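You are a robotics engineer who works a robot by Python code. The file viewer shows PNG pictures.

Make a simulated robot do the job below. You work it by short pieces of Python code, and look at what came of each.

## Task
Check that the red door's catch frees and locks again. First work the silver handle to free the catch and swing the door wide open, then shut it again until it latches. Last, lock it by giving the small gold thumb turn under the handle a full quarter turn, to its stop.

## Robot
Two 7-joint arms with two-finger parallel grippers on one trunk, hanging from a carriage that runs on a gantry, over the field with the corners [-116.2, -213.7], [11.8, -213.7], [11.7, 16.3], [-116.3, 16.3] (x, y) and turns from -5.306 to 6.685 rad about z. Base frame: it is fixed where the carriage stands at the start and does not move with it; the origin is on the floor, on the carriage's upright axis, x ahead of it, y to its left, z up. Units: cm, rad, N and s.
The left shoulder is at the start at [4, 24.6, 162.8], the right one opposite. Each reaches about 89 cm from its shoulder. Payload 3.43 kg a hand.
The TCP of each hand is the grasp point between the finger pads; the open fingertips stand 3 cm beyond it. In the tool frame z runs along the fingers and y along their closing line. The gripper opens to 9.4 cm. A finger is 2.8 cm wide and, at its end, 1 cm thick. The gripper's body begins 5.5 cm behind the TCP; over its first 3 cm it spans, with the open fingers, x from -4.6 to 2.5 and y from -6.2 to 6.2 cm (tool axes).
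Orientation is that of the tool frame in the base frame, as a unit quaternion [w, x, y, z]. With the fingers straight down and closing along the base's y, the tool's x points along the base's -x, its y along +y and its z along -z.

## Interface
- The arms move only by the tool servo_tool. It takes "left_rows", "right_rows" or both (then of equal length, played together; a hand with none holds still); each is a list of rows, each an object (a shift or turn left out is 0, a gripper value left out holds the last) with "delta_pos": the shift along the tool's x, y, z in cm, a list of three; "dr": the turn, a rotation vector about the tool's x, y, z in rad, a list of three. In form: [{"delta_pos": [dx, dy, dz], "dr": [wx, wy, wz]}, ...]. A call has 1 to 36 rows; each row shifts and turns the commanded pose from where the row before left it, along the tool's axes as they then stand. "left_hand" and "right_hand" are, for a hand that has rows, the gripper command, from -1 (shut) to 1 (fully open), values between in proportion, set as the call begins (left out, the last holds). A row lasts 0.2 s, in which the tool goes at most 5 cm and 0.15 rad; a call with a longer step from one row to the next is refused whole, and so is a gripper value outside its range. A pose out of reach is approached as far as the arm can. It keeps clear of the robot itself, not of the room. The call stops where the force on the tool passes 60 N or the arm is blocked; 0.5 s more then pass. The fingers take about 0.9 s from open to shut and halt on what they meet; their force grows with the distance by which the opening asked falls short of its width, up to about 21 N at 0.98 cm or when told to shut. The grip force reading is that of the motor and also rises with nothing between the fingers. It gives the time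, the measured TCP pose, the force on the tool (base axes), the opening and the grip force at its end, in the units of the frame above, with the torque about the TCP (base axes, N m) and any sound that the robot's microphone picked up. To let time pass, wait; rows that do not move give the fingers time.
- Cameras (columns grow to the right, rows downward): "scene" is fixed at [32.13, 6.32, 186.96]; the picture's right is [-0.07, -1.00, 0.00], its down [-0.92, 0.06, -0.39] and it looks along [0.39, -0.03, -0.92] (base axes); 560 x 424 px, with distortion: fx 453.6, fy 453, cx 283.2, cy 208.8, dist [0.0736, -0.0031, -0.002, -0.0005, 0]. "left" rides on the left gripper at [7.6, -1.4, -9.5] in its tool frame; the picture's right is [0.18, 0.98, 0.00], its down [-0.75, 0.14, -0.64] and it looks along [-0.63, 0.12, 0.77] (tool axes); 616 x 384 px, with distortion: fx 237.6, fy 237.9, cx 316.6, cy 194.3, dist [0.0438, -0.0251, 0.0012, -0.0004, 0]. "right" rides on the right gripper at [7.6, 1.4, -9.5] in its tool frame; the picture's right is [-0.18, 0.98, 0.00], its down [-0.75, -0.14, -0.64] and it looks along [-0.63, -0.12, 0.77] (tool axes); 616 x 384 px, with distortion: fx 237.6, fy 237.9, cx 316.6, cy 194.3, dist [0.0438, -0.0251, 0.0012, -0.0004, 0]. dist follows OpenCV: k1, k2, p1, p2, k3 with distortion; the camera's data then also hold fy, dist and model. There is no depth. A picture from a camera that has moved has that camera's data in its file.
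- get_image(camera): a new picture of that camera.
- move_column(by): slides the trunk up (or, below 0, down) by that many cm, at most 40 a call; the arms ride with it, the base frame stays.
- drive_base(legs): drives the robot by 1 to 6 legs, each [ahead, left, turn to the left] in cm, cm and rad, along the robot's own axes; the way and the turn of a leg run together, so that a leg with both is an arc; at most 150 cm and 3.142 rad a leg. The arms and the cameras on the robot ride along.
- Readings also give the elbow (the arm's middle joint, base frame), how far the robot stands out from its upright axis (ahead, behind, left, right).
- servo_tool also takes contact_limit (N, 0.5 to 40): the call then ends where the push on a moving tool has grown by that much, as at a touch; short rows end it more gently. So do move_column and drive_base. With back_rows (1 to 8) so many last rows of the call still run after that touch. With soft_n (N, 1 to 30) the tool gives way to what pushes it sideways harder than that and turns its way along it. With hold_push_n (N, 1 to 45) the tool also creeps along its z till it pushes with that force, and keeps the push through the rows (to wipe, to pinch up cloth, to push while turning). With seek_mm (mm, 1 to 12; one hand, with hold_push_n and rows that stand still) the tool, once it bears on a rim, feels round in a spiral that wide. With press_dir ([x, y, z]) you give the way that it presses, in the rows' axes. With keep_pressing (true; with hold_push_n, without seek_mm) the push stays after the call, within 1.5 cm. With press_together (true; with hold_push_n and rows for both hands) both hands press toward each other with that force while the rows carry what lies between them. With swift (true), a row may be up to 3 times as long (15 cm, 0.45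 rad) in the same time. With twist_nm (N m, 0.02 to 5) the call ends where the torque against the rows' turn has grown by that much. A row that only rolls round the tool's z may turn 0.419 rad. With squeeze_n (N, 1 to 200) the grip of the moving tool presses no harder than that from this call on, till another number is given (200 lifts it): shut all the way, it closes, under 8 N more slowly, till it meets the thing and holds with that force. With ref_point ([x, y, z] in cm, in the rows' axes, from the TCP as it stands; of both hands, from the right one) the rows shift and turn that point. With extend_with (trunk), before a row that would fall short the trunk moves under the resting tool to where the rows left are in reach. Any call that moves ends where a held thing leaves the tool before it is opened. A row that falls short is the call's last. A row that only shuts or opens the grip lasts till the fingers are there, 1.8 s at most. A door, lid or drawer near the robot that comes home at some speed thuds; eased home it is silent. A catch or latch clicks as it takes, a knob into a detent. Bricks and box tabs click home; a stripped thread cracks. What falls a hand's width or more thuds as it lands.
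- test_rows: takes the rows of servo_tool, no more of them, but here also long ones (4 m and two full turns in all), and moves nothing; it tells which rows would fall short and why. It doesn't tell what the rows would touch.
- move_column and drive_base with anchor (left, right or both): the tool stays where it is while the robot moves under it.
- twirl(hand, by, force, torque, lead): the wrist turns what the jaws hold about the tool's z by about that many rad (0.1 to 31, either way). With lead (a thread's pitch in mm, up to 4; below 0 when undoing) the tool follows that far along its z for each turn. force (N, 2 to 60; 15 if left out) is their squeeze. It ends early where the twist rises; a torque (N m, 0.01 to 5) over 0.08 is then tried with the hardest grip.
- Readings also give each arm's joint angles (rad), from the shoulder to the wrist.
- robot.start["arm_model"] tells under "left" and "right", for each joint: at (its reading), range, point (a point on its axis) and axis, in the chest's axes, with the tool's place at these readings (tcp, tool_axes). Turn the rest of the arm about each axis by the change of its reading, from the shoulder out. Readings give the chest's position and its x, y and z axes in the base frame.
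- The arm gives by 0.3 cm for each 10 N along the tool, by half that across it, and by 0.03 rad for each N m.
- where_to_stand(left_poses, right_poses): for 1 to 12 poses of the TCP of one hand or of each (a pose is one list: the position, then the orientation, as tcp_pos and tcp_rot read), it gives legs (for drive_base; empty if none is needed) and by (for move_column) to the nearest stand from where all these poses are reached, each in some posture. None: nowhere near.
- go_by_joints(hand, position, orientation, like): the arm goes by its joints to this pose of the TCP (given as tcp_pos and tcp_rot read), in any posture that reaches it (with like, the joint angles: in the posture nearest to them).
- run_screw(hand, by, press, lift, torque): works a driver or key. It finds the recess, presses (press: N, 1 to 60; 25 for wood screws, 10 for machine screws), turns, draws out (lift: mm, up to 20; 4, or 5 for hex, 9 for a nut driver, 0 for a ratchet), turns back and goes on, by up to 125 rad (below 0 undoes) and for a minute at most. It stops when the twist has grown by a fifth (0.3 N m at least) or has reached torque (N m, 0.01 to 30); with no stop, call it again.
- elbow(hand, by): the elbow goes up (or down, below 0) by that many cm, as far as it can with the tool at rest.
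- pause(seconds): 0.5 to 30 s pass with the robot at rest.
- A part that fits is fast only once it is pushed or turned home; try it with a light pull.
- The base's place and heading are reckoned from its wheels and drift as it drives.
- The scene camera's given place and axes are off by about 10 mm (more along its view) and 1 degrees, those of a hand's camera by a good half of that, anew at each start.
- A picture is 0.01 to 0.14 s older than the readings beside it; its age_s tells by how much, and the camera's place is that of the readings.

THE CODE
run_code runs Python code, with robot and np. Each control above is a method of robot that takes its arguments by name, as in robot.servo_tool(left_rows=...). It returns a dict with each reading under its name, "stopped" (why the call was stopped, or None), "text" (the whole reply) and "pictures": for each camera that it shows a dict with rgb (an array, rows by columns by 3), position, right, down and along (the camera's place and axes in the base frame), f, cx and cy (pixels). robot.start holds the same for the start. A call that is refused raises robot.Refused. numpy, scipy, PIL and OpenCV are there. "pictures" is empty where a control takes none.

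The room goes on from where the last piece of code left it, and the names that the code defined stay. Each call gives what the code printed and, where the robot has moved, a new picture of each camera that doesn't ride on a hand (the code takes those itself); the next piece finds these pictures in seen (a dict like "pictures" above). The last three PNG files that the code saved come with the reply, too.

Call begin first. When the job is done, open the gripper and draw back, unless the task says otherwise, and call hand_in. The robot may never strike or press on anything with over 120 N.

Request:
begin()

```text
The code runs in /workdir/runs/start0.
clock: 0.0
left_tcp_pos: [53.89, 30.5, 112.95]
left_tcp_rot: [0.0, 0.0, 1.0, 0.0]
left_force: [1.0, 0.6, -0.1]
left_moment: [-0.01, -0.02, 0.01]
left_grip_width: 9.4
left_gripper_force: 0.1
left_joint angles: [0.333, 0.037, 0.131, 1.325, -0.087, -1.662, -0.049]
left_elbow: [18.2, 26.25, 131.97]
right_tcp_pos: [59.21, -20.57, 125.33]
right_tcp_rot: [0.001, 0.0, 1.0, 0.0]
right_force: [1.0, 0.4, 0.1]
right_moment: [-0.02, -0.01, -0.01]
right_grip_width: 9.41
right_gripper_force: 0.0
right_joint angles: [0.572, -0.122, 0.154, 1.321, -0.555, -1.927, 0.463]
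right_elbow: [24.76, -20.93, 136.1]
trunk travel left (down, up): [-78.1, 0.0]
robot x, y, heading: [-0.11, -0.06, -0.004]
stands out: [64.4, 9.4, 36.7, 31.0]
chest position: [0.04, -0.0, 162.89]
chest axes: [[1.0, 0.0, 0.0], [0.0, 1.0, 0.0], [0.0, 0.0, 1.0]]
at 0 s; pictures: scene
```

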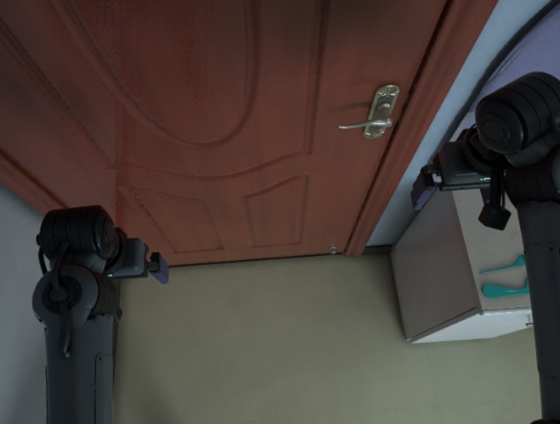

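```python
import json, os
from PIL import Image
print(robot.start.keys())
print(robot.start['text'])
print(robot.start['arm_model'])
pics={}
for c in ['scene','left','right']:
    r=robot.get_image(camera=c)
    p=r['pictures'][c]
    pics[c]=p
    print(c,{k:v for k,v in p.items() if k!='rgb'})
    im=Image.fromarray(p['rgb']); im=im.resize((im.width*2,im.height*2),Image.LANCZOS); im.save(f'{c}.png')
```

```text
dict_keys(['stopped', 'text', 'clock', 'left_tcp_pos', 'left_tcp_rot', 'left_force', 'left_moment', 'left_grip_width', 'left_gripper_force', 'left_joint angles', 'left_elbow', 'right_tcp_pos', 'right_tcp_rot', 'right_force', 'right_moment', 'right_grip_width', 'right_gripper_force', 'right_joint angles', 'right_elbow', 'trunk travel left (down, up)', 'robot x, y, heading', 'stands out', 'chest position', 'chest axes', 'pictures', 'arm_model'])
clock: 0.0
left_tcp_pos: [53.89, 30.5, 112.95]
left_tcp_rot: [0.0, 0.0, 1.0, 0.0]
left_force: [1.0, 0.6, -0.1]
left_moment: [-0.01, -0.02, 0.01]
left_grip_width: 9.4
left_gripper_force: 0.1
left_joint angles: [0.333, 0.037, 0.131, 1.325, -0.087, -1.662, -0.049]
left_elbow: [18.2, 26.25, 131.97]
right_tcp_pos: [59.21, -20.57, 125.33]
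right_tcp_rot: [0.001, 0.0, 1.0, 0.0]
right_force: [1.0, 0.4, 0.1]
right_moment: [-0.02, -0.01, -0.01]
right_grip_width: 9.41
right_gripper_force: 0.0
right_joint angles: [0.572, -0.122, 0.154, 1.321, -0.555, -1.927, 0.463]
right_elbow: [24.76, -20.93, 136.1]
trunk travel left (down, up): [-78.1, 0.0]
robot x, y, heading: [-0.11, -0.06, -0.004]
stands out: [64.4, 9.4, 36.7, 31.0]
chest position: [0.04, -0.0, 162.89]
chest axes: [[1.0, 0.0, 0.0], [0.0, 1.0, 0.0], [0.0, 0.0, 1.0]]
{'left': {'at': [0.33388, 0.03718, 0.13038, 1.32488, -0.08727, -1.66103, -0.04852], 'range': [[-1.15192, 2.96706], [-0.40143, 2.56563], [-2.56563, 2.56563], [0.03491, 2.51327], [-1.46608, 1.46608], [-2.00713, 2.00713], [-3.00197, 3.00197]], 'point': [[4.0, 17.32, 0.0], [4.0, 24.62, 0.0], [7.33, 25.0, -9.59], [18.02, 26.28, -30.96], [46.23, 30.12, -31.53], [54.0, 30.5, -30.83], [54.0, 30.5, -36.33]], 'axis': [[0.0, -1.0, 0.0], [0.9448, 0.0, 0.3276], [-0.3274, -0.0371, 0.9442], [0.1349, -0.9908, 0.0078], [-0.0899, -0.0044, 0.9959], [0.0485, -0.9988, 0.0], [0.0, 0.0, 1.0]], 'slides': [False, False, False, False, False, False, False], 'tcp': [54.0, 30.5, -49.83], 'tool_axes': [[-1.0, 0.0, 0.0], [0.0, 1.0, 0.0], [0.0, 0.0, -1.0]]}, 'right': {'at': [0.57177, -0.122, 0.15289, 1.32052, -0.55467, -1.92684, 0.46199], 'range': [[-1.15192, 2.96706], [-0.40143, 2.56563], [-2.56563, 2.56563], [0.03491, 2.51327], [-1.46608, 1.46608], [-2.00713, 2.00713], [-3.00197, 3.00197]], 'point': [[4.0, -17.32, 0.0], [4.0, -24.62, 0.0], [9.46, -23.38, -8.48], [24.83, -20.97, -26.65], [52.64, -23.77, -21.2], [59.19, -20.51, -18.47], [59.19, -20.51, -23.97]], 'axis': [[0.0, -1.0, 0.0], [-0.8409, 0.0, -0.5412], [0.5371, 0.1217, -0.8347], [-0.063, -0.981, -0.1836], [0.312, 0.1553, -0.9373], [0.4457, -0.8952, 0.0], [0.0, 0.0, -1.0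]], 'slides': [False, False, False, False, False, False, False], 'tcp': [59.19, -20.51, -37.47], 'tool_axes': [[-1.0, 0.0, 0.0], [0.0, 1.0, 0.0], [0.0, 0.0, -1.0]]}}
scene {'position': array([ 32.13,   6.32, 186.96]), 'right': array([-0.069 , -0.9976,  0.    ]), 'down': array([-0.9187,  0.0635, -0.3897]), 'along': array([ 0.3888, -0.0269, -0.9209]), 'f': 453.6, 'cx': 283.2, 'cy': 208.8, 'fy': 453.0, 'dist': array([ 0.0736, -0.0031, -0.002 , -0.0005,  0.    ]), 'model': 'radial', 'age_s': 0.076}
left {'position': array([ 46.52,  29.06, 122.55]), 'right': array([-1.842e-01,  9.829e-01, -7.000e-04]), 'down': array([0.7541, 0.1418, 0.6413]), 'along': array([ 0.6304,  0.1176, -0.7673]), 'f': 237.6, 'cx': 316.6, 'cy': 194.3, 'fy': 237.9, 'dist': array([ 0.0438, -0.0251,  0.0012, -0.0004,  0.    ]), 'model': 'radial', 'age_s': 0.041}
right {'position': array([ 51.56, -19.07, 134.62]), 'right': array([0.1847, 0.9828, 0.0011]), 'down': array([ 0.7536, -0.1423,  0.6417]), 'along': array([ 0.6308, -0.1177, -0.7669]), 'f': 237.6, 'cx': 316.6, 'cy': 194.3, 'fy': 237.9, 'dist': array([ 0.0438, -0.0251,  0.0012, -0.0004,  0.    ]), 'model': 'radial', 'age_s': 0.04}
at 0 s; pictures: scene.png, left.png, right.png
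```

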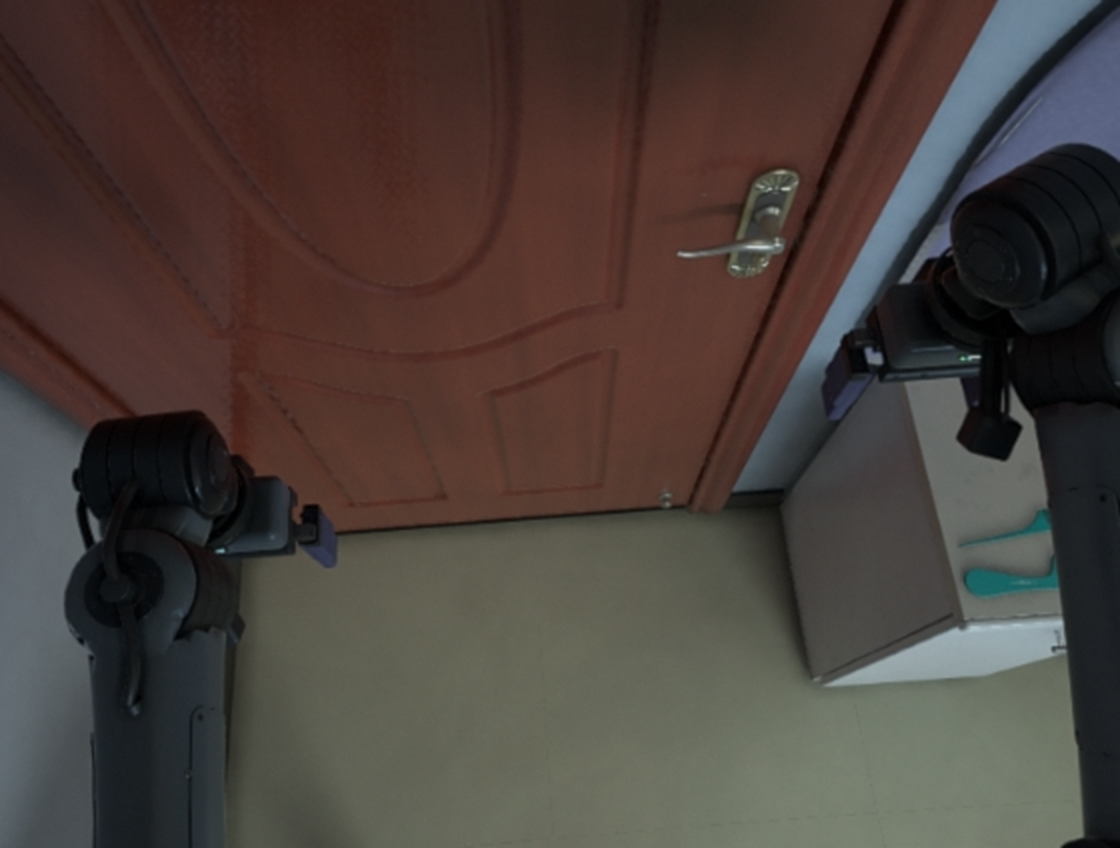

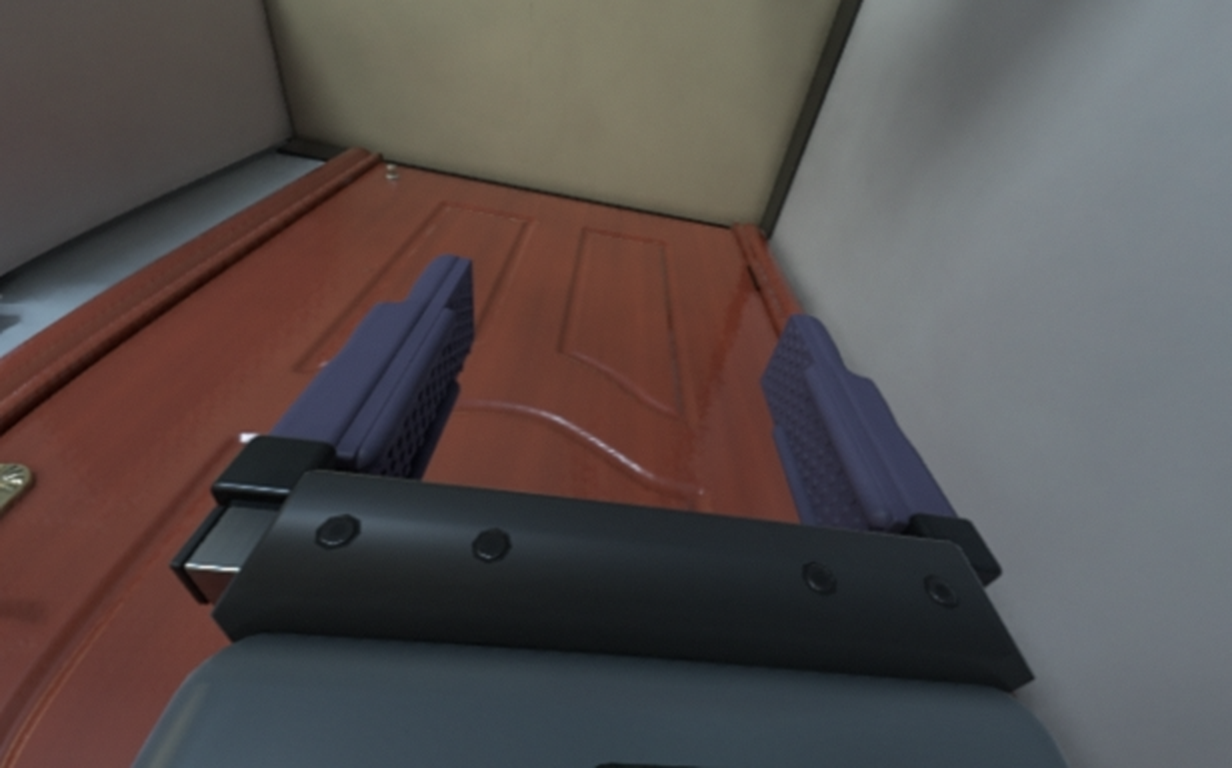

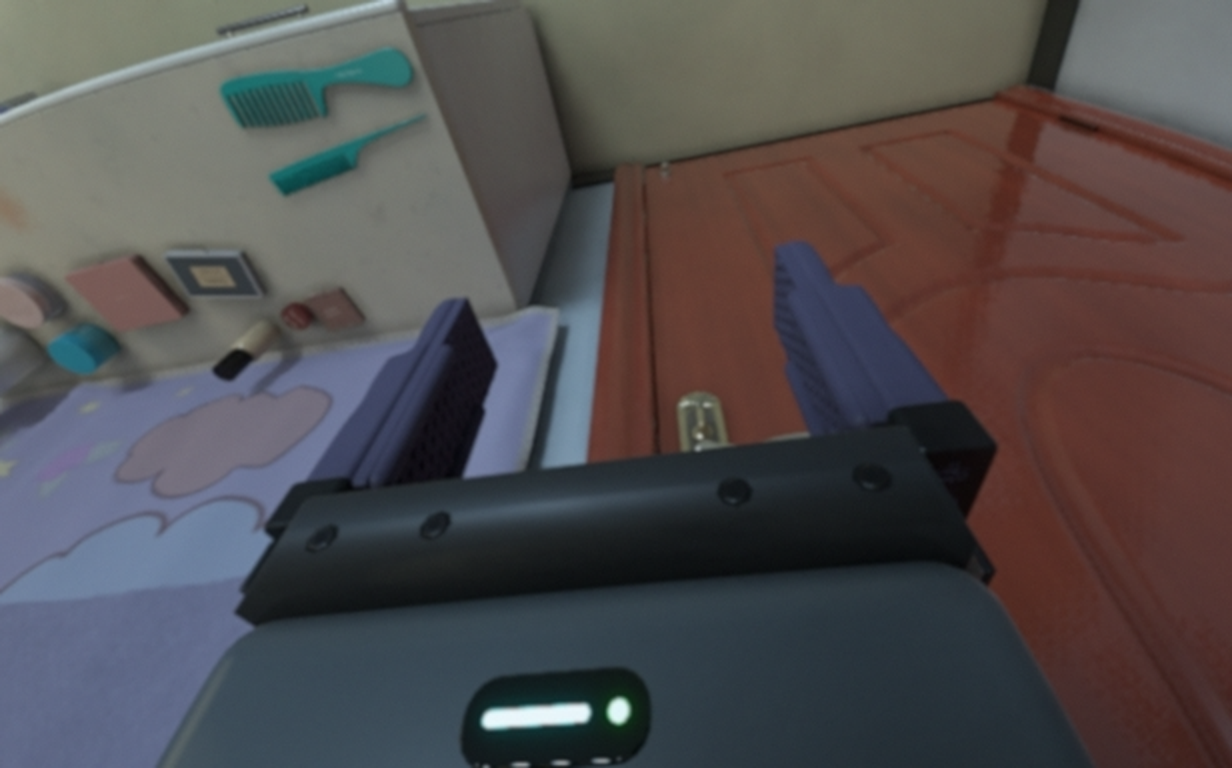

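```python
import cv2
from scipy.spatial.transform import Rotation as Rot
np.set_printoptions(precision=3,suppress=True)
def Kd(p):
    return np.array([[p['f'],0,p['cx']],[0,p.get('fy',p['f']),p['cy']],[0,0,1.]]), np.array(p.get('dist',np.zeros(5)),float)
def ray(p,u,v):
    K,d=Kd(p)
    x,y=cv2.undistortPointsIter(np.array([[[u,v]]],float),K,d,None,None,(3,100,1e-9))[0,0]
    r=x*np.array(p['right'])+y*np.array(p['down'])+np.array(p['along'])
    return np.array(p['position']),r/np.linalg.norm(r)
def proj(p,X):
    K,d=Kd(p)
    R=np.array([p['right'],p['down'],p['along']])
    Xc=(np.atleast_2d(X)-p['position'])@R.T
    return cv2.projectPoints(Xc.astype(float),np.zeros(3),np.zeros(3),K,d)[0][:,0]
def hit(p,u,v,n,c):
    o,r=ray(p,u,v); n=np.array(n,float)
    return o+r*(c-o@n)/(r@n)
def tri(obs):
    A=np.zeros((3,3));b=np.zeros(3);rs=[]
    for p,u,v in obs:
        o,r=ray(p,u,v);M=np.eye(3)-np.outer(r,r);A+=M;b+=M@o;rs.append((o,M))
    X=np.linalg.solve(A,b)
    return X,[round(float(np.linalg.norm(M@(X-o))),2) for o,M in rs]
S,L,R_=pics['scene'],pics['left'],pics['right']
for n,(u,v) in dict(doorL=(340,534),doorR=(688,508),frameR=(722,512),dres_back=(781,505),dres_front=(815,682),wall1=(240,570),wall2=(228,800)).items():
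    print(n,hit(S,u/2,v/2,[0,0,1],0))
for n,(u,v) in dict(doorHinge=(730,229),doorR=(385,160),corner=(762,232),wall=(835,10),dres=(293,137),dres2=(265,5)).items():
    print('L',n,hit(L,u/2,v/2,[0,0,1],0))
for n,(u,v) in dict(doorHinge=(997,97),doorR=(645,165),corner=(1028,85),dres=(571,176),dres2=(527,8)).items():
    print('R',n,hit(R_,u/2,v/2,[0,0,1],0))
print(tri([(S,667/2,497/2),(L,392/2,172/2),(R_,665/2,171/2)]))
print(tri([(S,745/2,277/2),(R_,698/2,393/2),(L,30/2,468/2)]))
```

```text
doorL [87.672 50.384  0.   ]
doorR [ 88.23  -23.699   0.   ]
frameR [ 86.855 -30.825   0.   ]
dres_back [ 87.564 -43.588   0.   ]
dres_front [ 51.006 -44.192   0.   ]
wall1 [81.477 70.54   0.   ]
wall2 [37.937 69.16   0.   ]
L doorHinge [89.127 62.708  0.   ]
L doorR [ 88.594 -23.048   0.   ]
L corner [88.384 71.195 -0.   ]
L wall [42.904 69.328  0.   ]
L dres [ 87.448 -42.993   0.   ]
L dres2 [ 62.908 -42.448   0.   ]
R doorHinge [88.315 63.608  0.   ]
R doorR [ 87.355 -22.473   0.   ]
R corner [86.967 70.22   0.   ]
R dres [ 86.412 -42.384   0.   ]
R dres2 [ 51.192 -42.493   0.   ]
(array([ 87.384, -17.776,  10.09 ]), [0.51, 0.15, 0.46])
(array([ 88.162, -18.364,  93.756]), [0.45, 0.76, 0.85])
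at 0 s; pictures: none, as the robot has not moved
```

```python
def q2R(q): return Rot.from_quat([q[1],q[2],q[3],q[0]]).as_matrix()
def R2q(R):
    q=Rot.from_matrix(R).as_quat(); return [float(q[3]),float(q[0]),float(q[1]),float(q[2])]
def Rz(a): return Rot.from_rotvec([0,0,a]).as_matrix()
def Ry(a): return Rot.from_rotvec([0,a,0]).as_matrix()
def Rx(a): return Rot.from_rotvec([a,0,0]).as_matrix()
rad=np.radians; deg=np.degrees
ST=dict(robot.start)
def upd(r):
    for k,v in r.items():
        if k not in('pictures',): ST[k]=v
    return r
def pose(h): return np.array(ST[h+'_tcp_pos'],float),q2R(ST[h+'_tcp_rot'])
def rows_from(p0,R0,wps,step=3.5,rstep=0.12):
    rows=[];p,R=p0.copy(),R0.copy()
    for p1,R1 in wps:
        p1=np.array(p1,float);rv=Rot.from_matrix(R.T@R1).as_rotvec()
        n=max(1,int(np.ceil(max(np.linalg.norm(p1-p)/step,np.linalg.norm(rv)/rstep))))
        dp=(p1-p)/n;dR=Rot.from_rotvec(rv/n).as_matrix()
        for i in range(n):
            rows.append({'delta_pos':[float(x) for x in R.T@dp],'dr':[float(x) for x in rv/n]})
            R=R@dR
        p=p1
    return rows
def brief(r,h=None):
    s=f"t={r.get('clock')} stopped={r.get('stopped')}"
    for k in ([h] if h else ['left','right']):
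        s+=f"\n {k}: pos {ST[k+'_tcp_pos']} rot {ST[k+'_tcp_rot']} F {ST[k+'_force']} M {ST[k+'_moment']} w {ST[k+'_grip_width']} gf {ST[k+'_gripper_force']}\n   q {ST[k+'_joint angles']} elbow {ST[k+'_elbow']}"
    s+=f"\n base {ST['robot x, y, heading']} chest {ST['chest position']} out {ST['stands out']}"
    known=('clock','left_','right_','trunk travel','robot x','stands out','chest ')
    ex=[l for l in r['text'].split('\n') if not l.startswith(known)]
    if ex: s+='\n EXTRA: '+' | '.join(ex)
    print(s)
def move(h,wps,step=3.5,rstep=0.12,grip=None,quiet=False,still=0,**kw):
    p0,R0=pose(h);rows=rows_from(p0,R0,wps,step,rstep)+[{}]*0+[{'delta_pos':[0,0,0]}]*still
    while rows:
        a={h+'_rows':rows[:36]};rows=rows[36:]
        if grip is not None:a[h+'_hand']=grip
        r=upd(robot.servo_tool(**a,**kw))
        if r['stopped']:break
    if not quiet:brief(r,h)
    return r
def test(h,wps,step=30,rstep=0.6):
    p0,R0=pose(h);rows=rows_from(p0,R0,wps,step,rstep)
    r=robot.test_rows(**{h+'_rows':rows});print(r['text']);return r
def snap(c,name=None,s=2,crop=None):
    r=robot.get_image(camera=c);p=r['pictures'][c]
    if name: save(p,name,s,crop)
    return p
def save(p,name,s=2,crop=None):
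    im=Image.fromarray(p['rgb'])
    if crop: im=im.crop(crop)
    im.resize((int(im.width*s),int(im.height*s)),Image.BICUBIC).save(name+'.png')
Rdown=np.array([[-1,0,0],[0,1,0],[0,0,-1.]])
p,R=pose('right')
T=[([64,-17,112],Ry(-rad(35))@Rdown)]
test('right',T)
r=move('right',T)
A1=snap('right','a1')
```

```text
every row is in reach
t=1.7 stopped=None
 right: pos [63.96, -16.85, 112.0] rot [0.3, 0.003, 0.954, -0.001] F [0.0, -0.4, -0.2] M [-0.02, 0.04, 0.0] w 9.41 gf 0.0
   q [0.415, 0.213, -0.517, 1.22, -0.145, -0.942, 0.67] elbow [19.83, -30.17, 133.08]
 base [-0.11, -0.06, -0.004] chest [0.04, -0.01, 162.89] out [66.8, 9.4, 36.7, 38.0]
 EXTRA: right joints allow a turn about the tool's z of: [1.571, -5.76]
at 2 s; pictures: scene, a1.png
```

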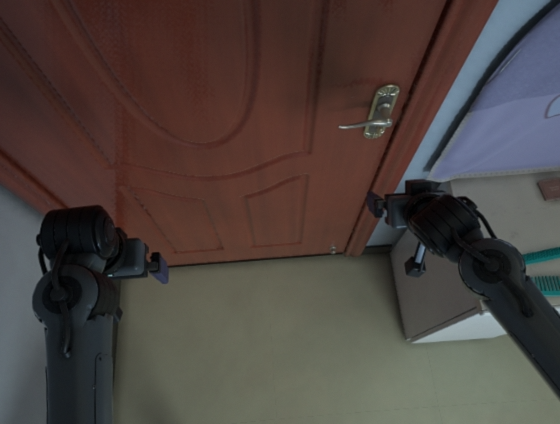

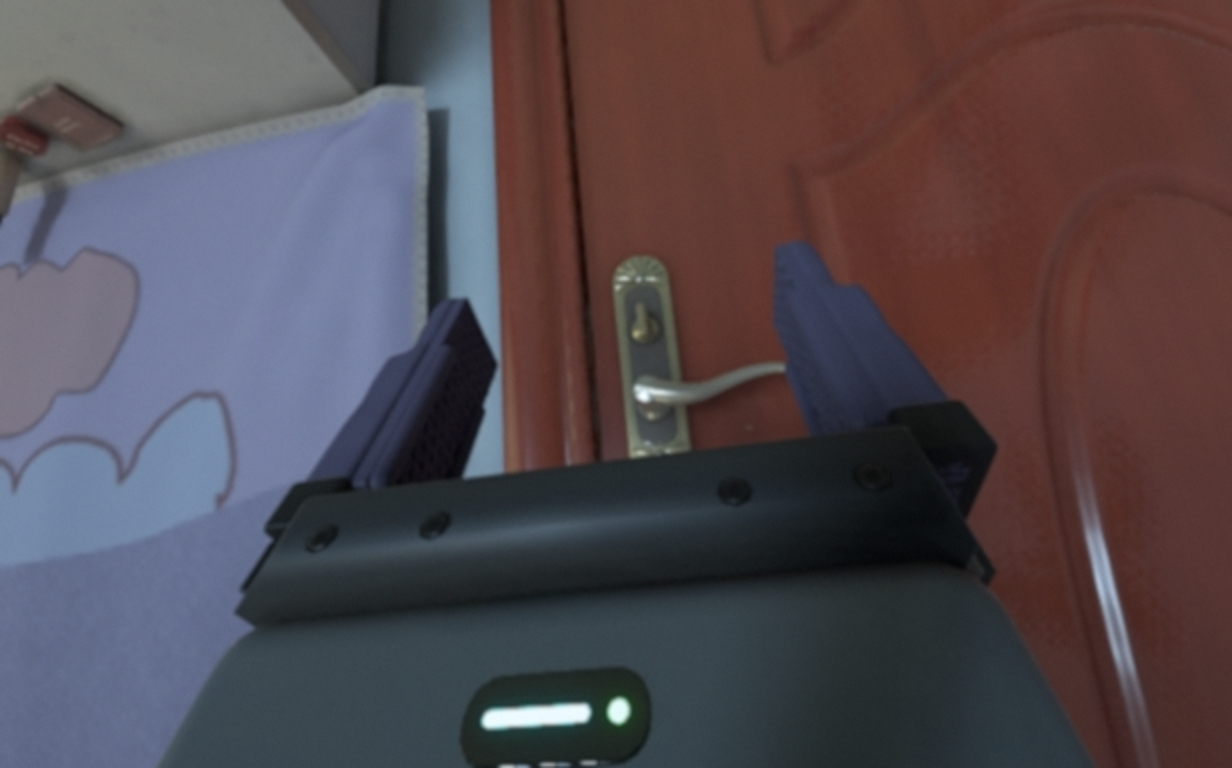

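```python
T=[([72,-15,102],Ry(-rad(55))@Rdown)]
test('right',T)
r=move('right',T)
A2=snap('right','a2')
T=[([72,-7,110],Rz(-rad(15))@Ry(-rad(45))@Rdown)]
test('right',T)
r=move('right',T)
A3=snap('right','a3')
T=[([72,-21,106],Rz(rad(30))@Ry(-rad(50))@Rdown)]
test('right',T)
r=move('right',T)
A4=snap('right','a4')
```

```text
right hand would fall short: row 1 (row 1: the arm is stretched; short by 2.7 cm and 0.07 rad; the last pose is in reach with the trunk moved by -15.0 cm; with extend_with the robot looks for a place from which the rows are in reach)
t=3.2 stopped=None
 right: pos [70.29, -15.45, 104.16] rot [0.431, -0.003, 0.902, 0.0] F [0.3, 0.5, 0.0] M [0.02, 0.04, 0.0] w 9.41 gf 0.1
   q [0.759, -0.087, -0.728, 0.161, 0.152, -0.117, 0.695] elbow [28.51, -19.85, 139.97]
 base [-0.11, -0.06, -0.004] chest [0.05, 0.01, 162.87] out [73.6, 9.4, 36.7, 31.1]
 EXTRA: right hand out of reach, approached as far as the arm can: row 4 (row 4: the arm is stretched; short by 2.7 cm and 0.07 rad) | right joints allow a turn about the tool's z of: [5.411, -5.585]
right hand would fall short: row 1 (row 1: the arm is stretched; short by 2.4 cm and 0.07 rad; the last pose is in reach with the trunk moved by -15.0 cm; with extend_with the robot looks for a place from which the rows are in reach)
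t=4.5 stopped=None
 right: pos [71.34, -9.08, 108.62] rot [0.389, 0.092, 0.916, -0.039] F [0.1, 0.9, 0.0] M [0.0, -0.01, 0.01] w 9.41 gf 0.1
   q [0.876, -0.141, -1.236, 0.255, 0.019, -0.55, 1.368] elbow [30.14, -16.7, 142.22]
 base [-0.11, -0.06, -0.004] chest [0.03, -0.0, 162.84] out [75.6, 9.4, 36.7, 31.1]
 EXTRA: right hand out of reach, approached as far as the arm can: row 3 (row 3: the arm is stretched; short by 2.3 cm and 0.07 rad) | right joints allow a turn about the tool's z of: [1.92, -4.712]
right hand would fall short: row 2 (row 2: the arm is stretched; short by 1.7 cm and 0.105 rad; the last pose is in reach with the trunk moved by -15.0 cm; with extend_with the robot looks for a place from which the rows are in reach)
t=6.3 stopped=None
 right: pos [72.03, -19.22, 106.56] rot [0.411, -0.191, 0.887, 0.092] F [-0.2, 0.6, -0.1] M [0.01, 0.01, 0.0] w 9.41 gf 0.1
   q [0.911, 0.103, -1.749, 0.187, -0.01, 0.25, 1.477] elbow [30.24, -24.86, 141.37]
 base [-0.11, -0.06, -0.004] chest [0.03, -0.0, 162.88] out [77.2, 9.4, 36.7, 31.7]
 EXTRA: right hand out of reach, approached as far as the arm can: row 7 (row 7: the arm is stretched; short by 1.7 cm and 0.105 rad) | right joints allow a turn about the tool's z of: [1.92, -4.887]
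at 6 s; pictures: scene, a2.png, a3.png, a4.png
```

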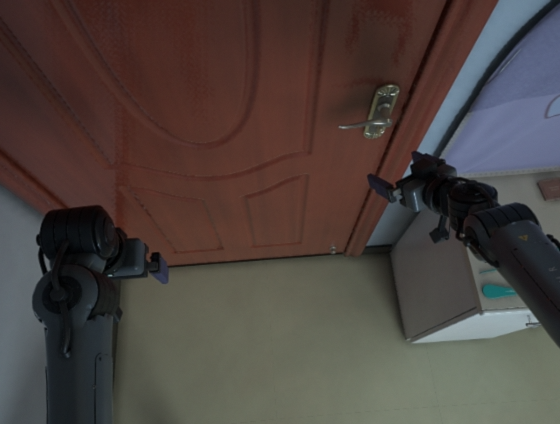

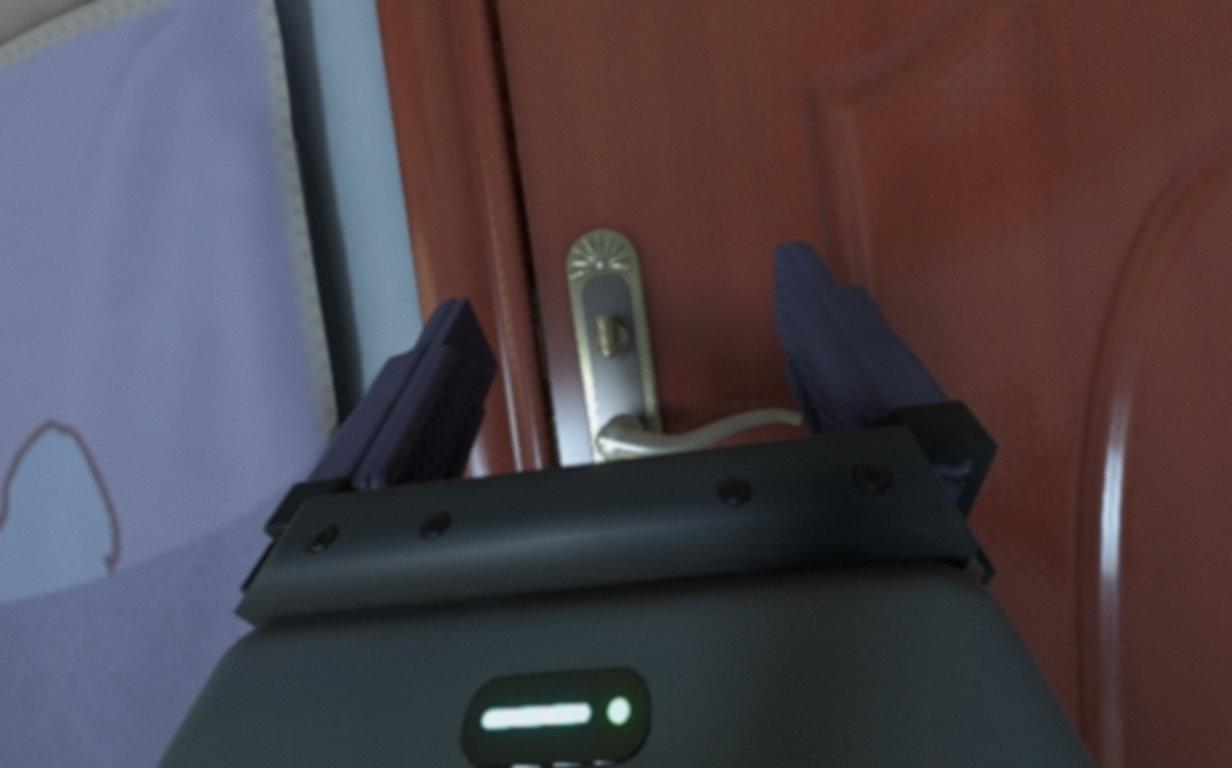

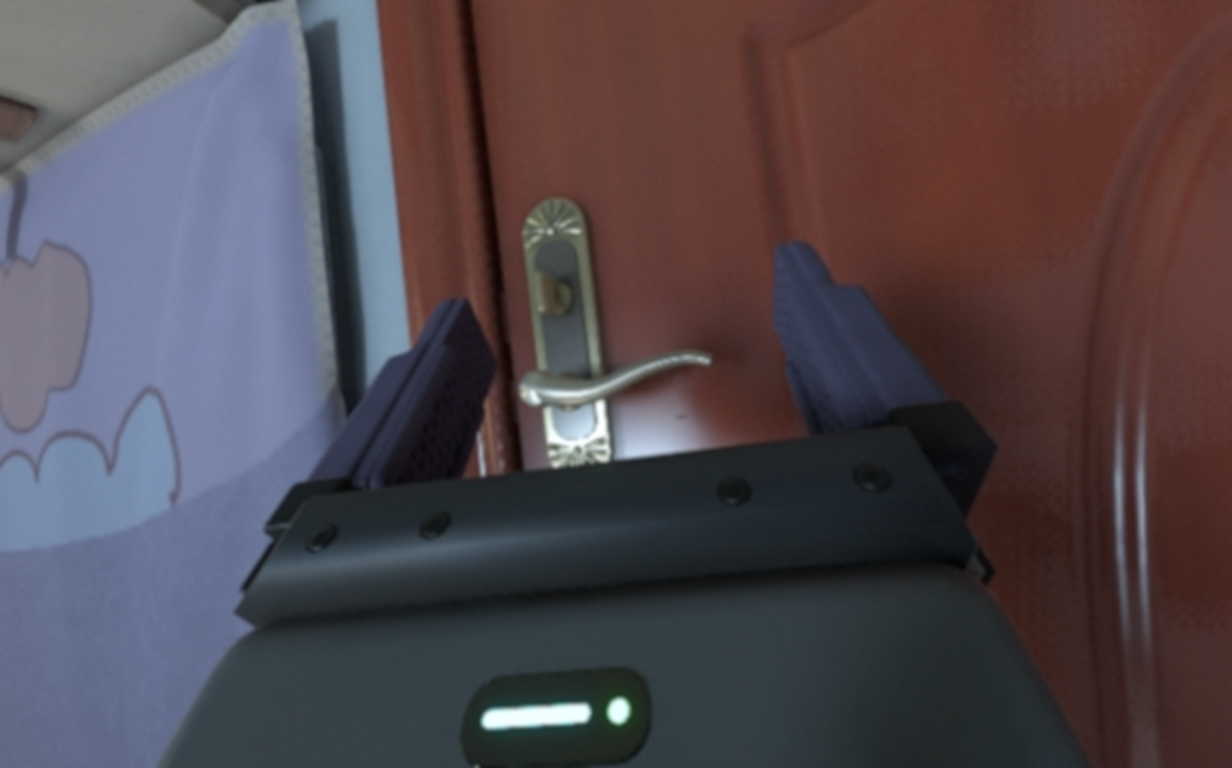

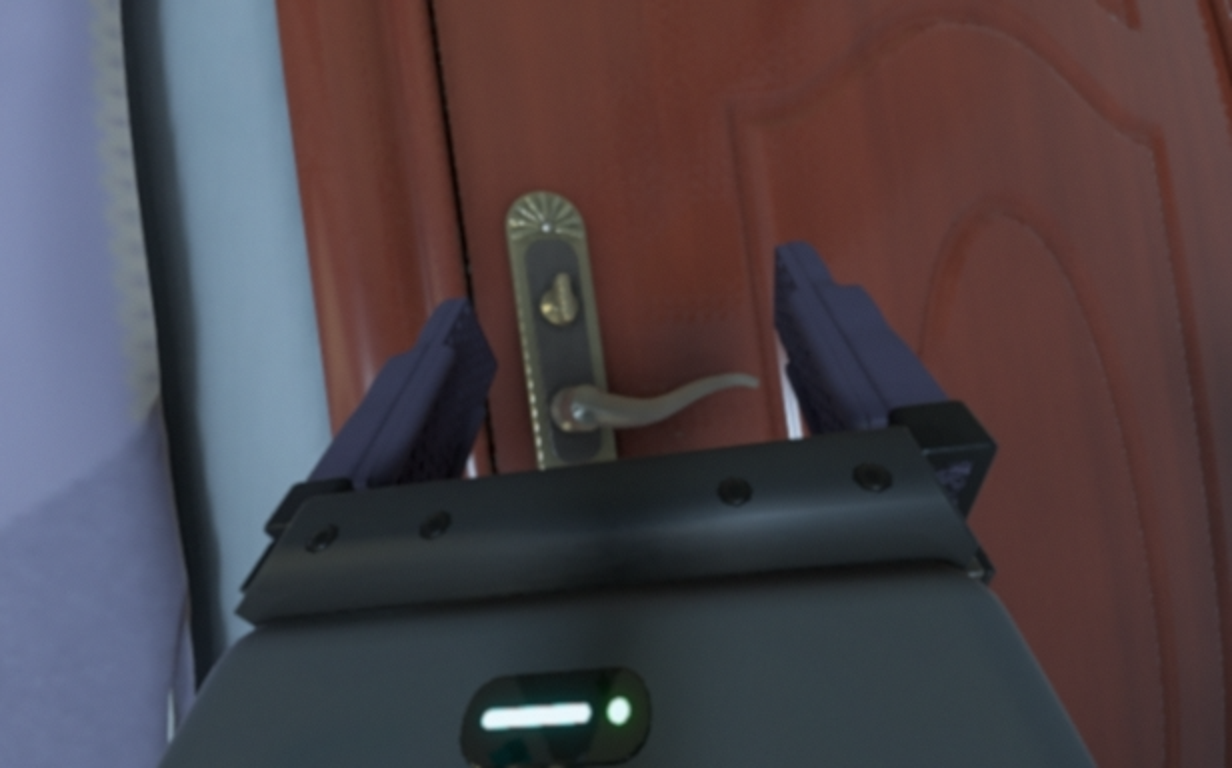

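```python
def t2(obs): return tri([(p,(u-.5)/2,(v-.5)/2) for p,u,v in obs])
print('screw low',t2([(A2,600,264),(A3,552,229),(A4,547,228)]))
print('plate bottom',t2([(A1,639,256),(A2,601,229),(A3,555,197),(A4,542,191)]))
print('lever tip',t2([(A3,712,360),(A4,759,384),(S,678,254)]))
print('lever hub front',t2([(A1,643,392),(A2,606,443),(A3,530,391),(A4,583,408),(S,775,247)]))
print('thumb',t2([(A1,640,318),(A2,604,334),(A3,540,290),(A4,565,292)]))
save(A4,'c4',8,(235,85,395,245)); save(A3,'c3',8,(235,85,395,245)); save(S,'cs',10,(325,75,415,150))
```

```text
screw low (array([ 87.05 , -18.138,  96.505]), [0.07, 0.05, 0.09])
plate bottom (array([ 87.777, -17.968,  94.116]), [0.08, 0.04, 0.05, 0.04])
lever tip (array([ 83.254,  -8.59 , 107.075]), [0.08, 0.16, 0.17])
lever hub front (array([ 83.27 , -18.63 , 107.013]), [0.07, 0.09, 0.24, 0.32, 0.25])
thumb (array([ 84.539, -18.196, 101.008]), [0.11, 0.02, 0.05, 0.14])
at 6 s; pictures: c4.png, c3.png, cs.png
```

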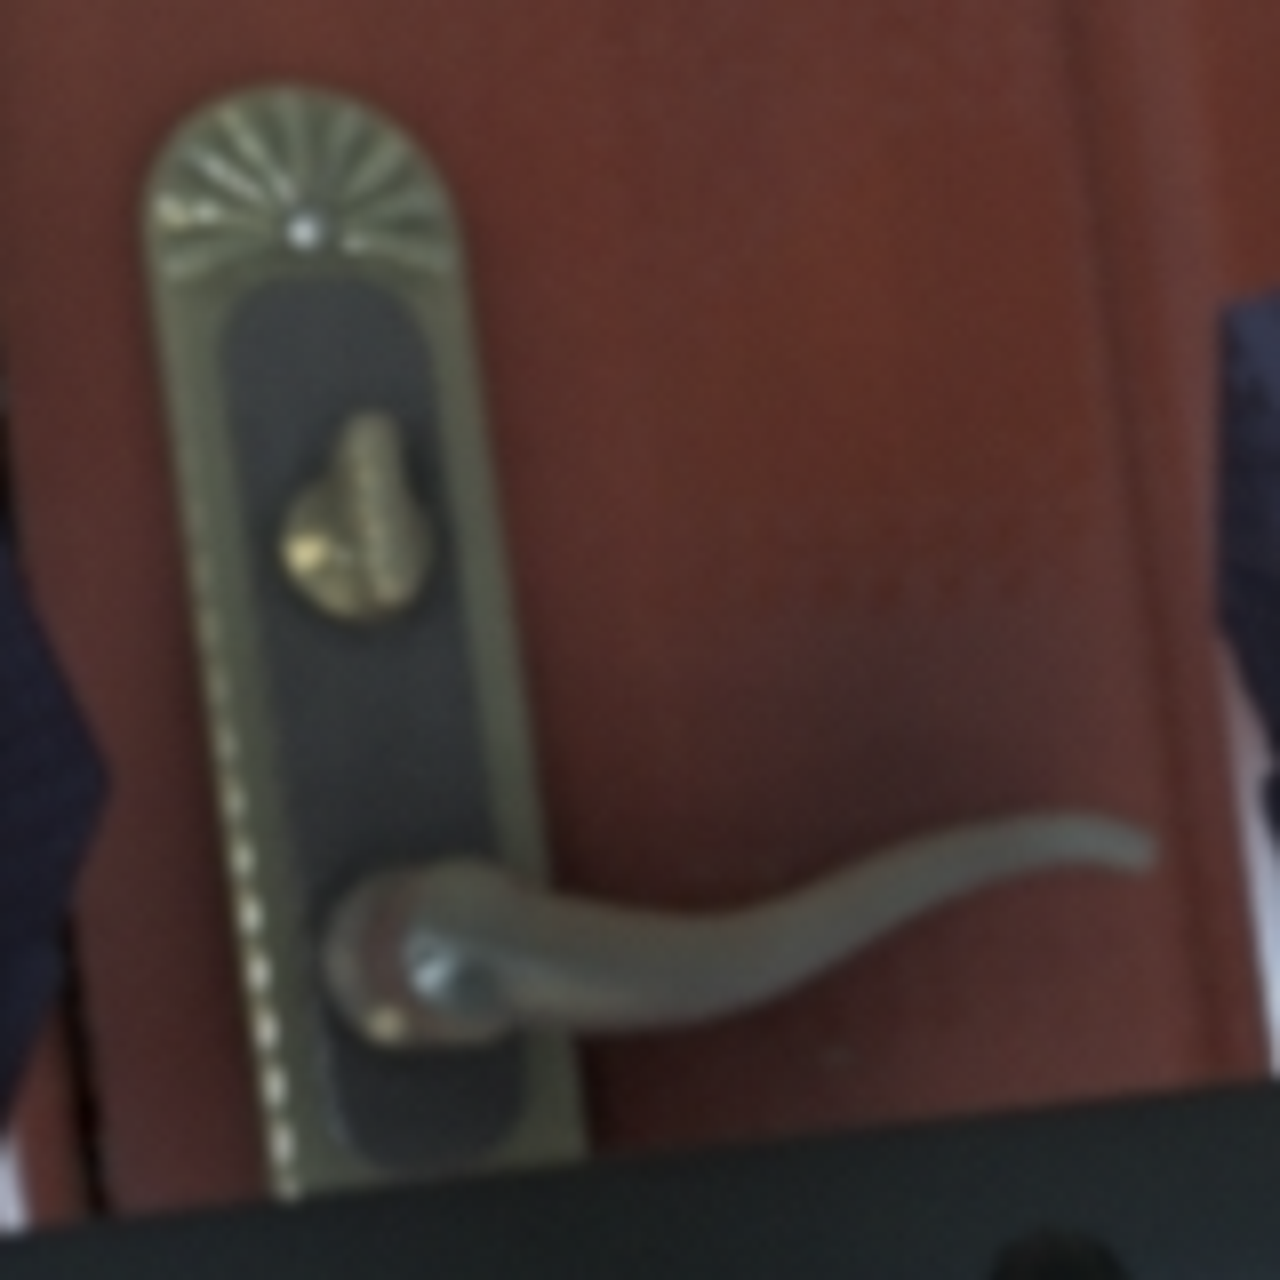

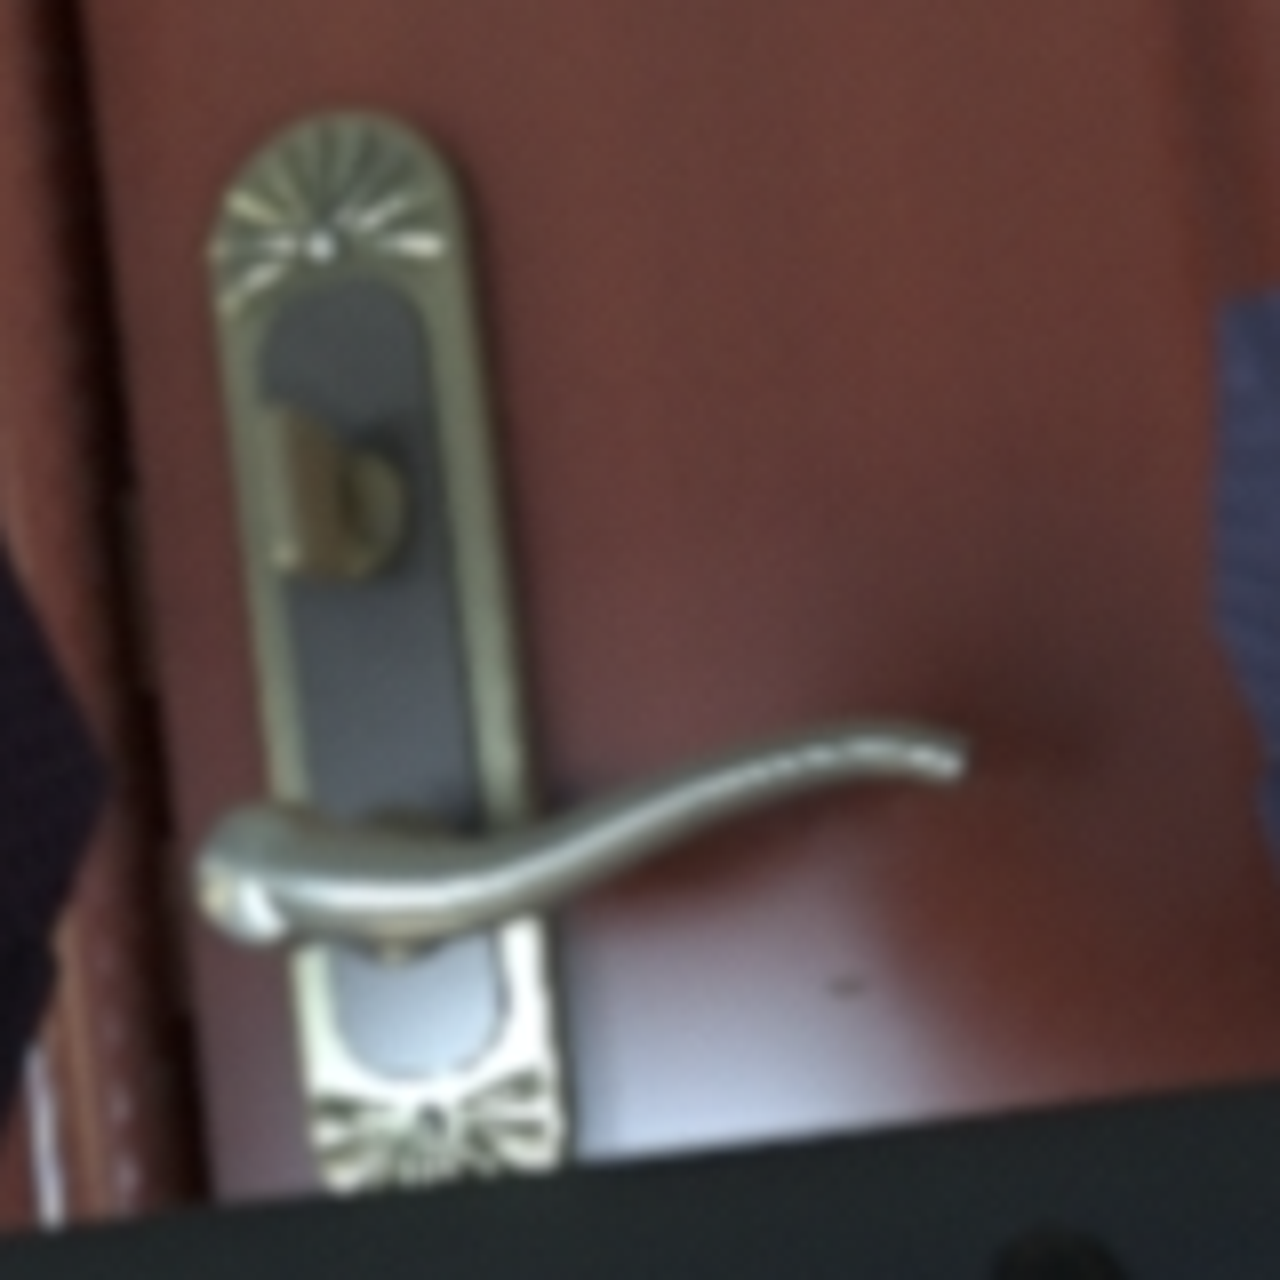

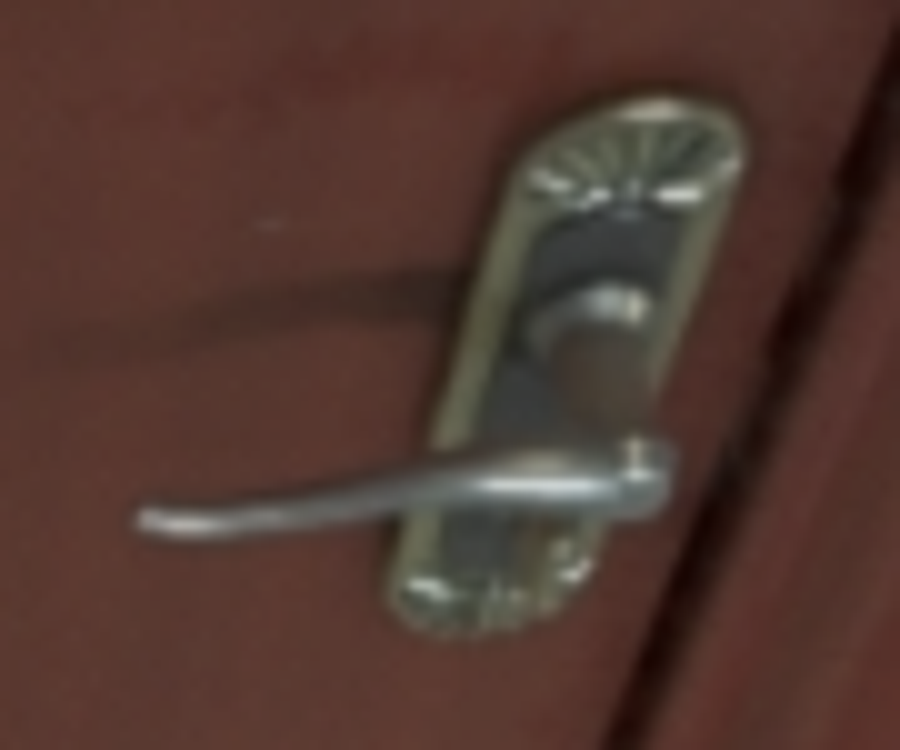

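```python
T=[([60,-22,116],Ry(-rad(35))@Rdown),([42,-38,128],Rz(-rad(65))@Ry(-rad(40))@Rdown)]
test('right',T)
r=move('right',T)
B1=snap('right','b1',1.5)
T=[([40,36,128],Rz(rad(50))@Ry(-rad(45))@Rdown)]
test('left',T)
r=move('left',T)
B2=snap('left','b2',1.5)
```

```text
every row is in reach
t=10.5 stopped=None
 right: pos [41.9, -37.8, 127.95] rot [0.289, 0.506, 0.792, -0.182] F [0.6, 1.1, 0.2] M [0.02, -0.01, -0.03] w 9.41 gf 0.0
   q [-0.01, 0.262, 0.112, 2.115, -1.058, -1.958, 2.033] elbow [6.85, -33.68, 130.44]
 base [-0.11, -0.06, -0.004] chest [0.04, -0.0, 162.89] out [58.6, 9.4, 36.7, 42.9]
 EXTRA: right joints allow a turn about the tool's z of: [1.047, -1.222]
every row is in reach
t=13.0 stopped=None
 left: pos [40.11, 36.04, 128.05] rot [0.349, -0.389, 0.837, 0.16] F [0.1, 0.1, -0.3] M [-0.01, -0.02, 0.01] w 9.4 gf 0.0
   q [0.131, 1.079, -0.782, 2.285, 0.269, -1.707, 1.564] elbow [8.63, 53.51, 145.49]
 base [-0.11, -0.06, -0.004] chest [0.04, -0.01, 162.89] out [48.2, 9.4, 61.4, 42.9]
 EXTRA: left joints allow a turn about the tool's z of: [5.061, -1.571]
at 13 s; pictures: scene, b1.png, b2.png
```

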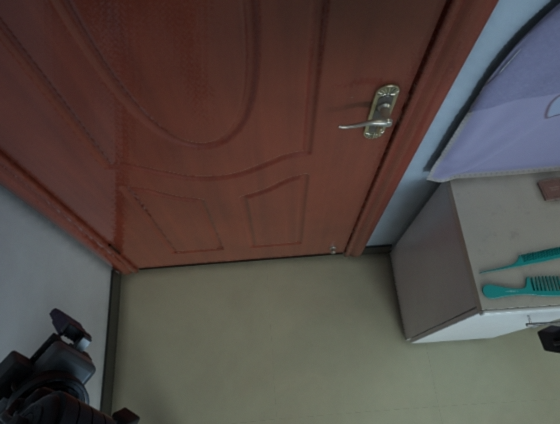

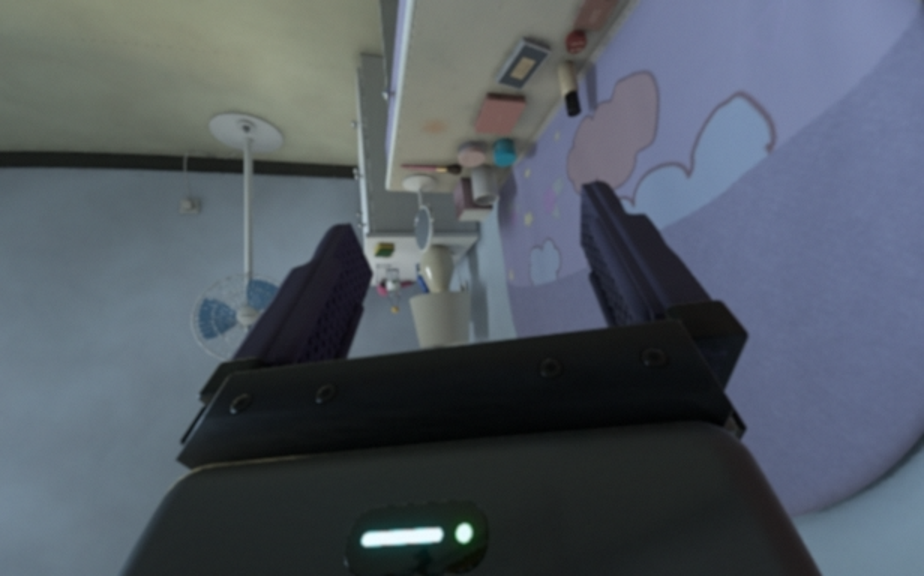

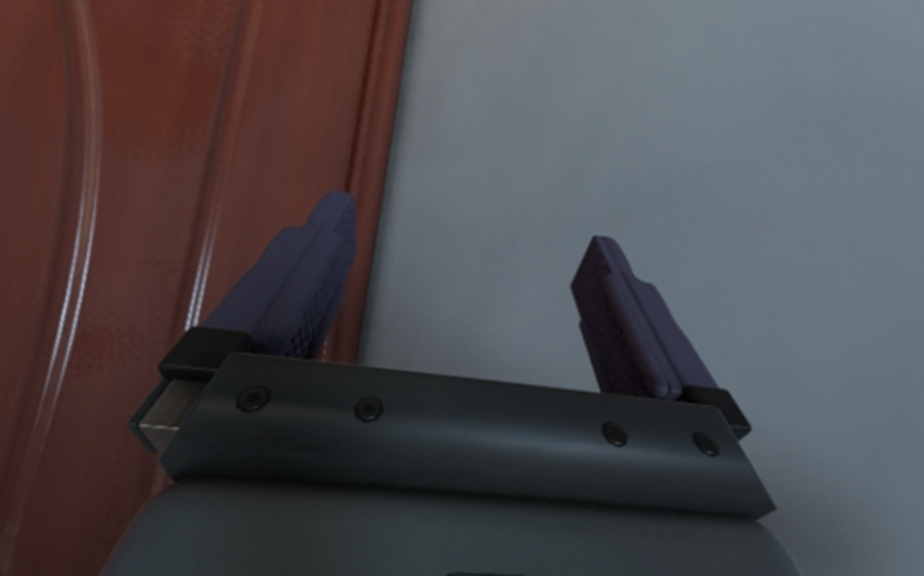

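```python
r=upd(robot.drive_base(legs=[[-15,-35,0]]));brief(r)
p,R=pose('right')
T=[(p+[-12,-14,-8],Rz(-rad(120))@Ry(-rad(10))@Rdown),(p+[-25,-18,-12],Rz(-rad(170))@Ry(-rad(15))@Rdown)]
test('right',T)
```

```text
t=15.2 stopped=None
 left: pos [25.08, 1.13, 127.97] rot [0.347, -0.388, 0.838, 0.161] F [-0.5, -0.9, 0.0] M [0.02, 0.0, 0.04] w 9.4 gf 0.1
   q [0.127, 1.075, -0.778, 2.283, 0.271, -1.709, 1.557] elbow [-6.51, 18.77, 145.14]
 right: pos [26.85, -72.65, 127.88] rot [0.291, 0.505, 0.792, -0.183] F [-0.8, -0.1, 0.3] M [0.02, -0.01, 0.03] w 9.41 gf 0.0
   q [-0.01, 0.264, 0.112, 2.115, -1.059, -1.958, 2.033] elbow [-8.41, -68.63, 129.88]
 base [-14.95, -34.72, -0.005] chest [-14.97, -34.82, 162.9] out [48.2, 9.4, 61.2, 43.0]
every row is in reach
at 15 s; pictures: scene
```

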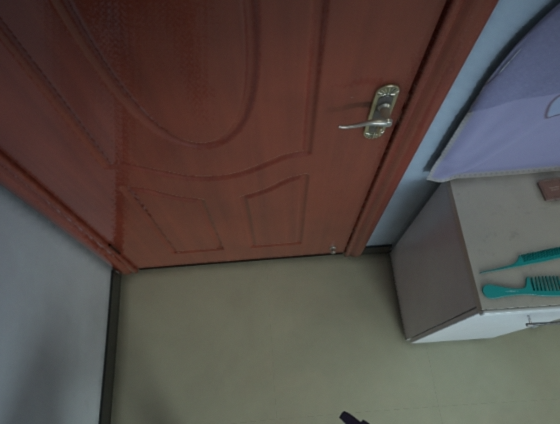

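```python
r=move('right',T)
B3=snap('right','b3',1.5)
p,R=pose('left')
T=[([38,-5,135],Rz(rad(15))@Ry(-rad(80))@Rdown),([36,-5,142],Rz(rad(15))@Ry(-rad(115))@Rdown)]
test('left',T)
r=move('left',T)
B4=snap('left','b4',1.5)
print(proj(B4,np.array([[32.13,6.32,186.96]]))*1.5)
```

```text
t=19.2 stopped=None
 right: pos [1.84, -90.54, 115.92] rot [0.011, 0.988, 0.086, -0.13] F [0.1, 1.0, -0.8] M [-0.04, -0.03, -0.02] w 9.41 gf 0.0
   q [-0.143, -0.03, 1.044, 1.913, -0.393, -1.932, 2.3] elbow [-14.28, -61.08, 129.13]
 base [-14.96, -34.72, -0.005] chest [-15.0, -34.9, 162.85] out [46.4, 9.4, 61.3, 62.1]
 EXTRA: right joints allow a turn about the tool's z of: [1.396, -1.745]
left hand would fall short: row 2, 3, 4 (row 2: joint 3, 7 at its end (1 is at the shoulder); short by 1.5 cm and 0.087 rad; another posture of the arm reaches the last pose; with extend_with the robot looks for a place from which the rows are in reach)
t=21.3 stopped=None
 left: pos [36.7, -4.5, 134.48] rot [0.614, -0.132, 0.772, 0.094] F [0.4, 0.8, -0.3] M [-0.02, 0.02, -0.02] w 9.4 gf 0.1
   q [1.824, 0.684, -2.569, 2.142, -0.614, -1.573, 3.032] elbow [16.05, 9.95, 167.42]
 base [-14.96, -34.72, -0.005] chest [-15.02, -34.81, 163.0] out [56.5, 9.4, 52.8, 62.1]
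 EXTRA: left hand out of reach, approached as far as the arm can: row 8 (row 8: joint 3, 7 at its end (1 is at the shoulder); short by 1.4 cm and 0.087 rad) | left joints allow a turn about the tool's z of: [6.283, 0.0]
[[486.901 771.846]]
at 21 s; pictures: scene, b3.png, b4.png
```

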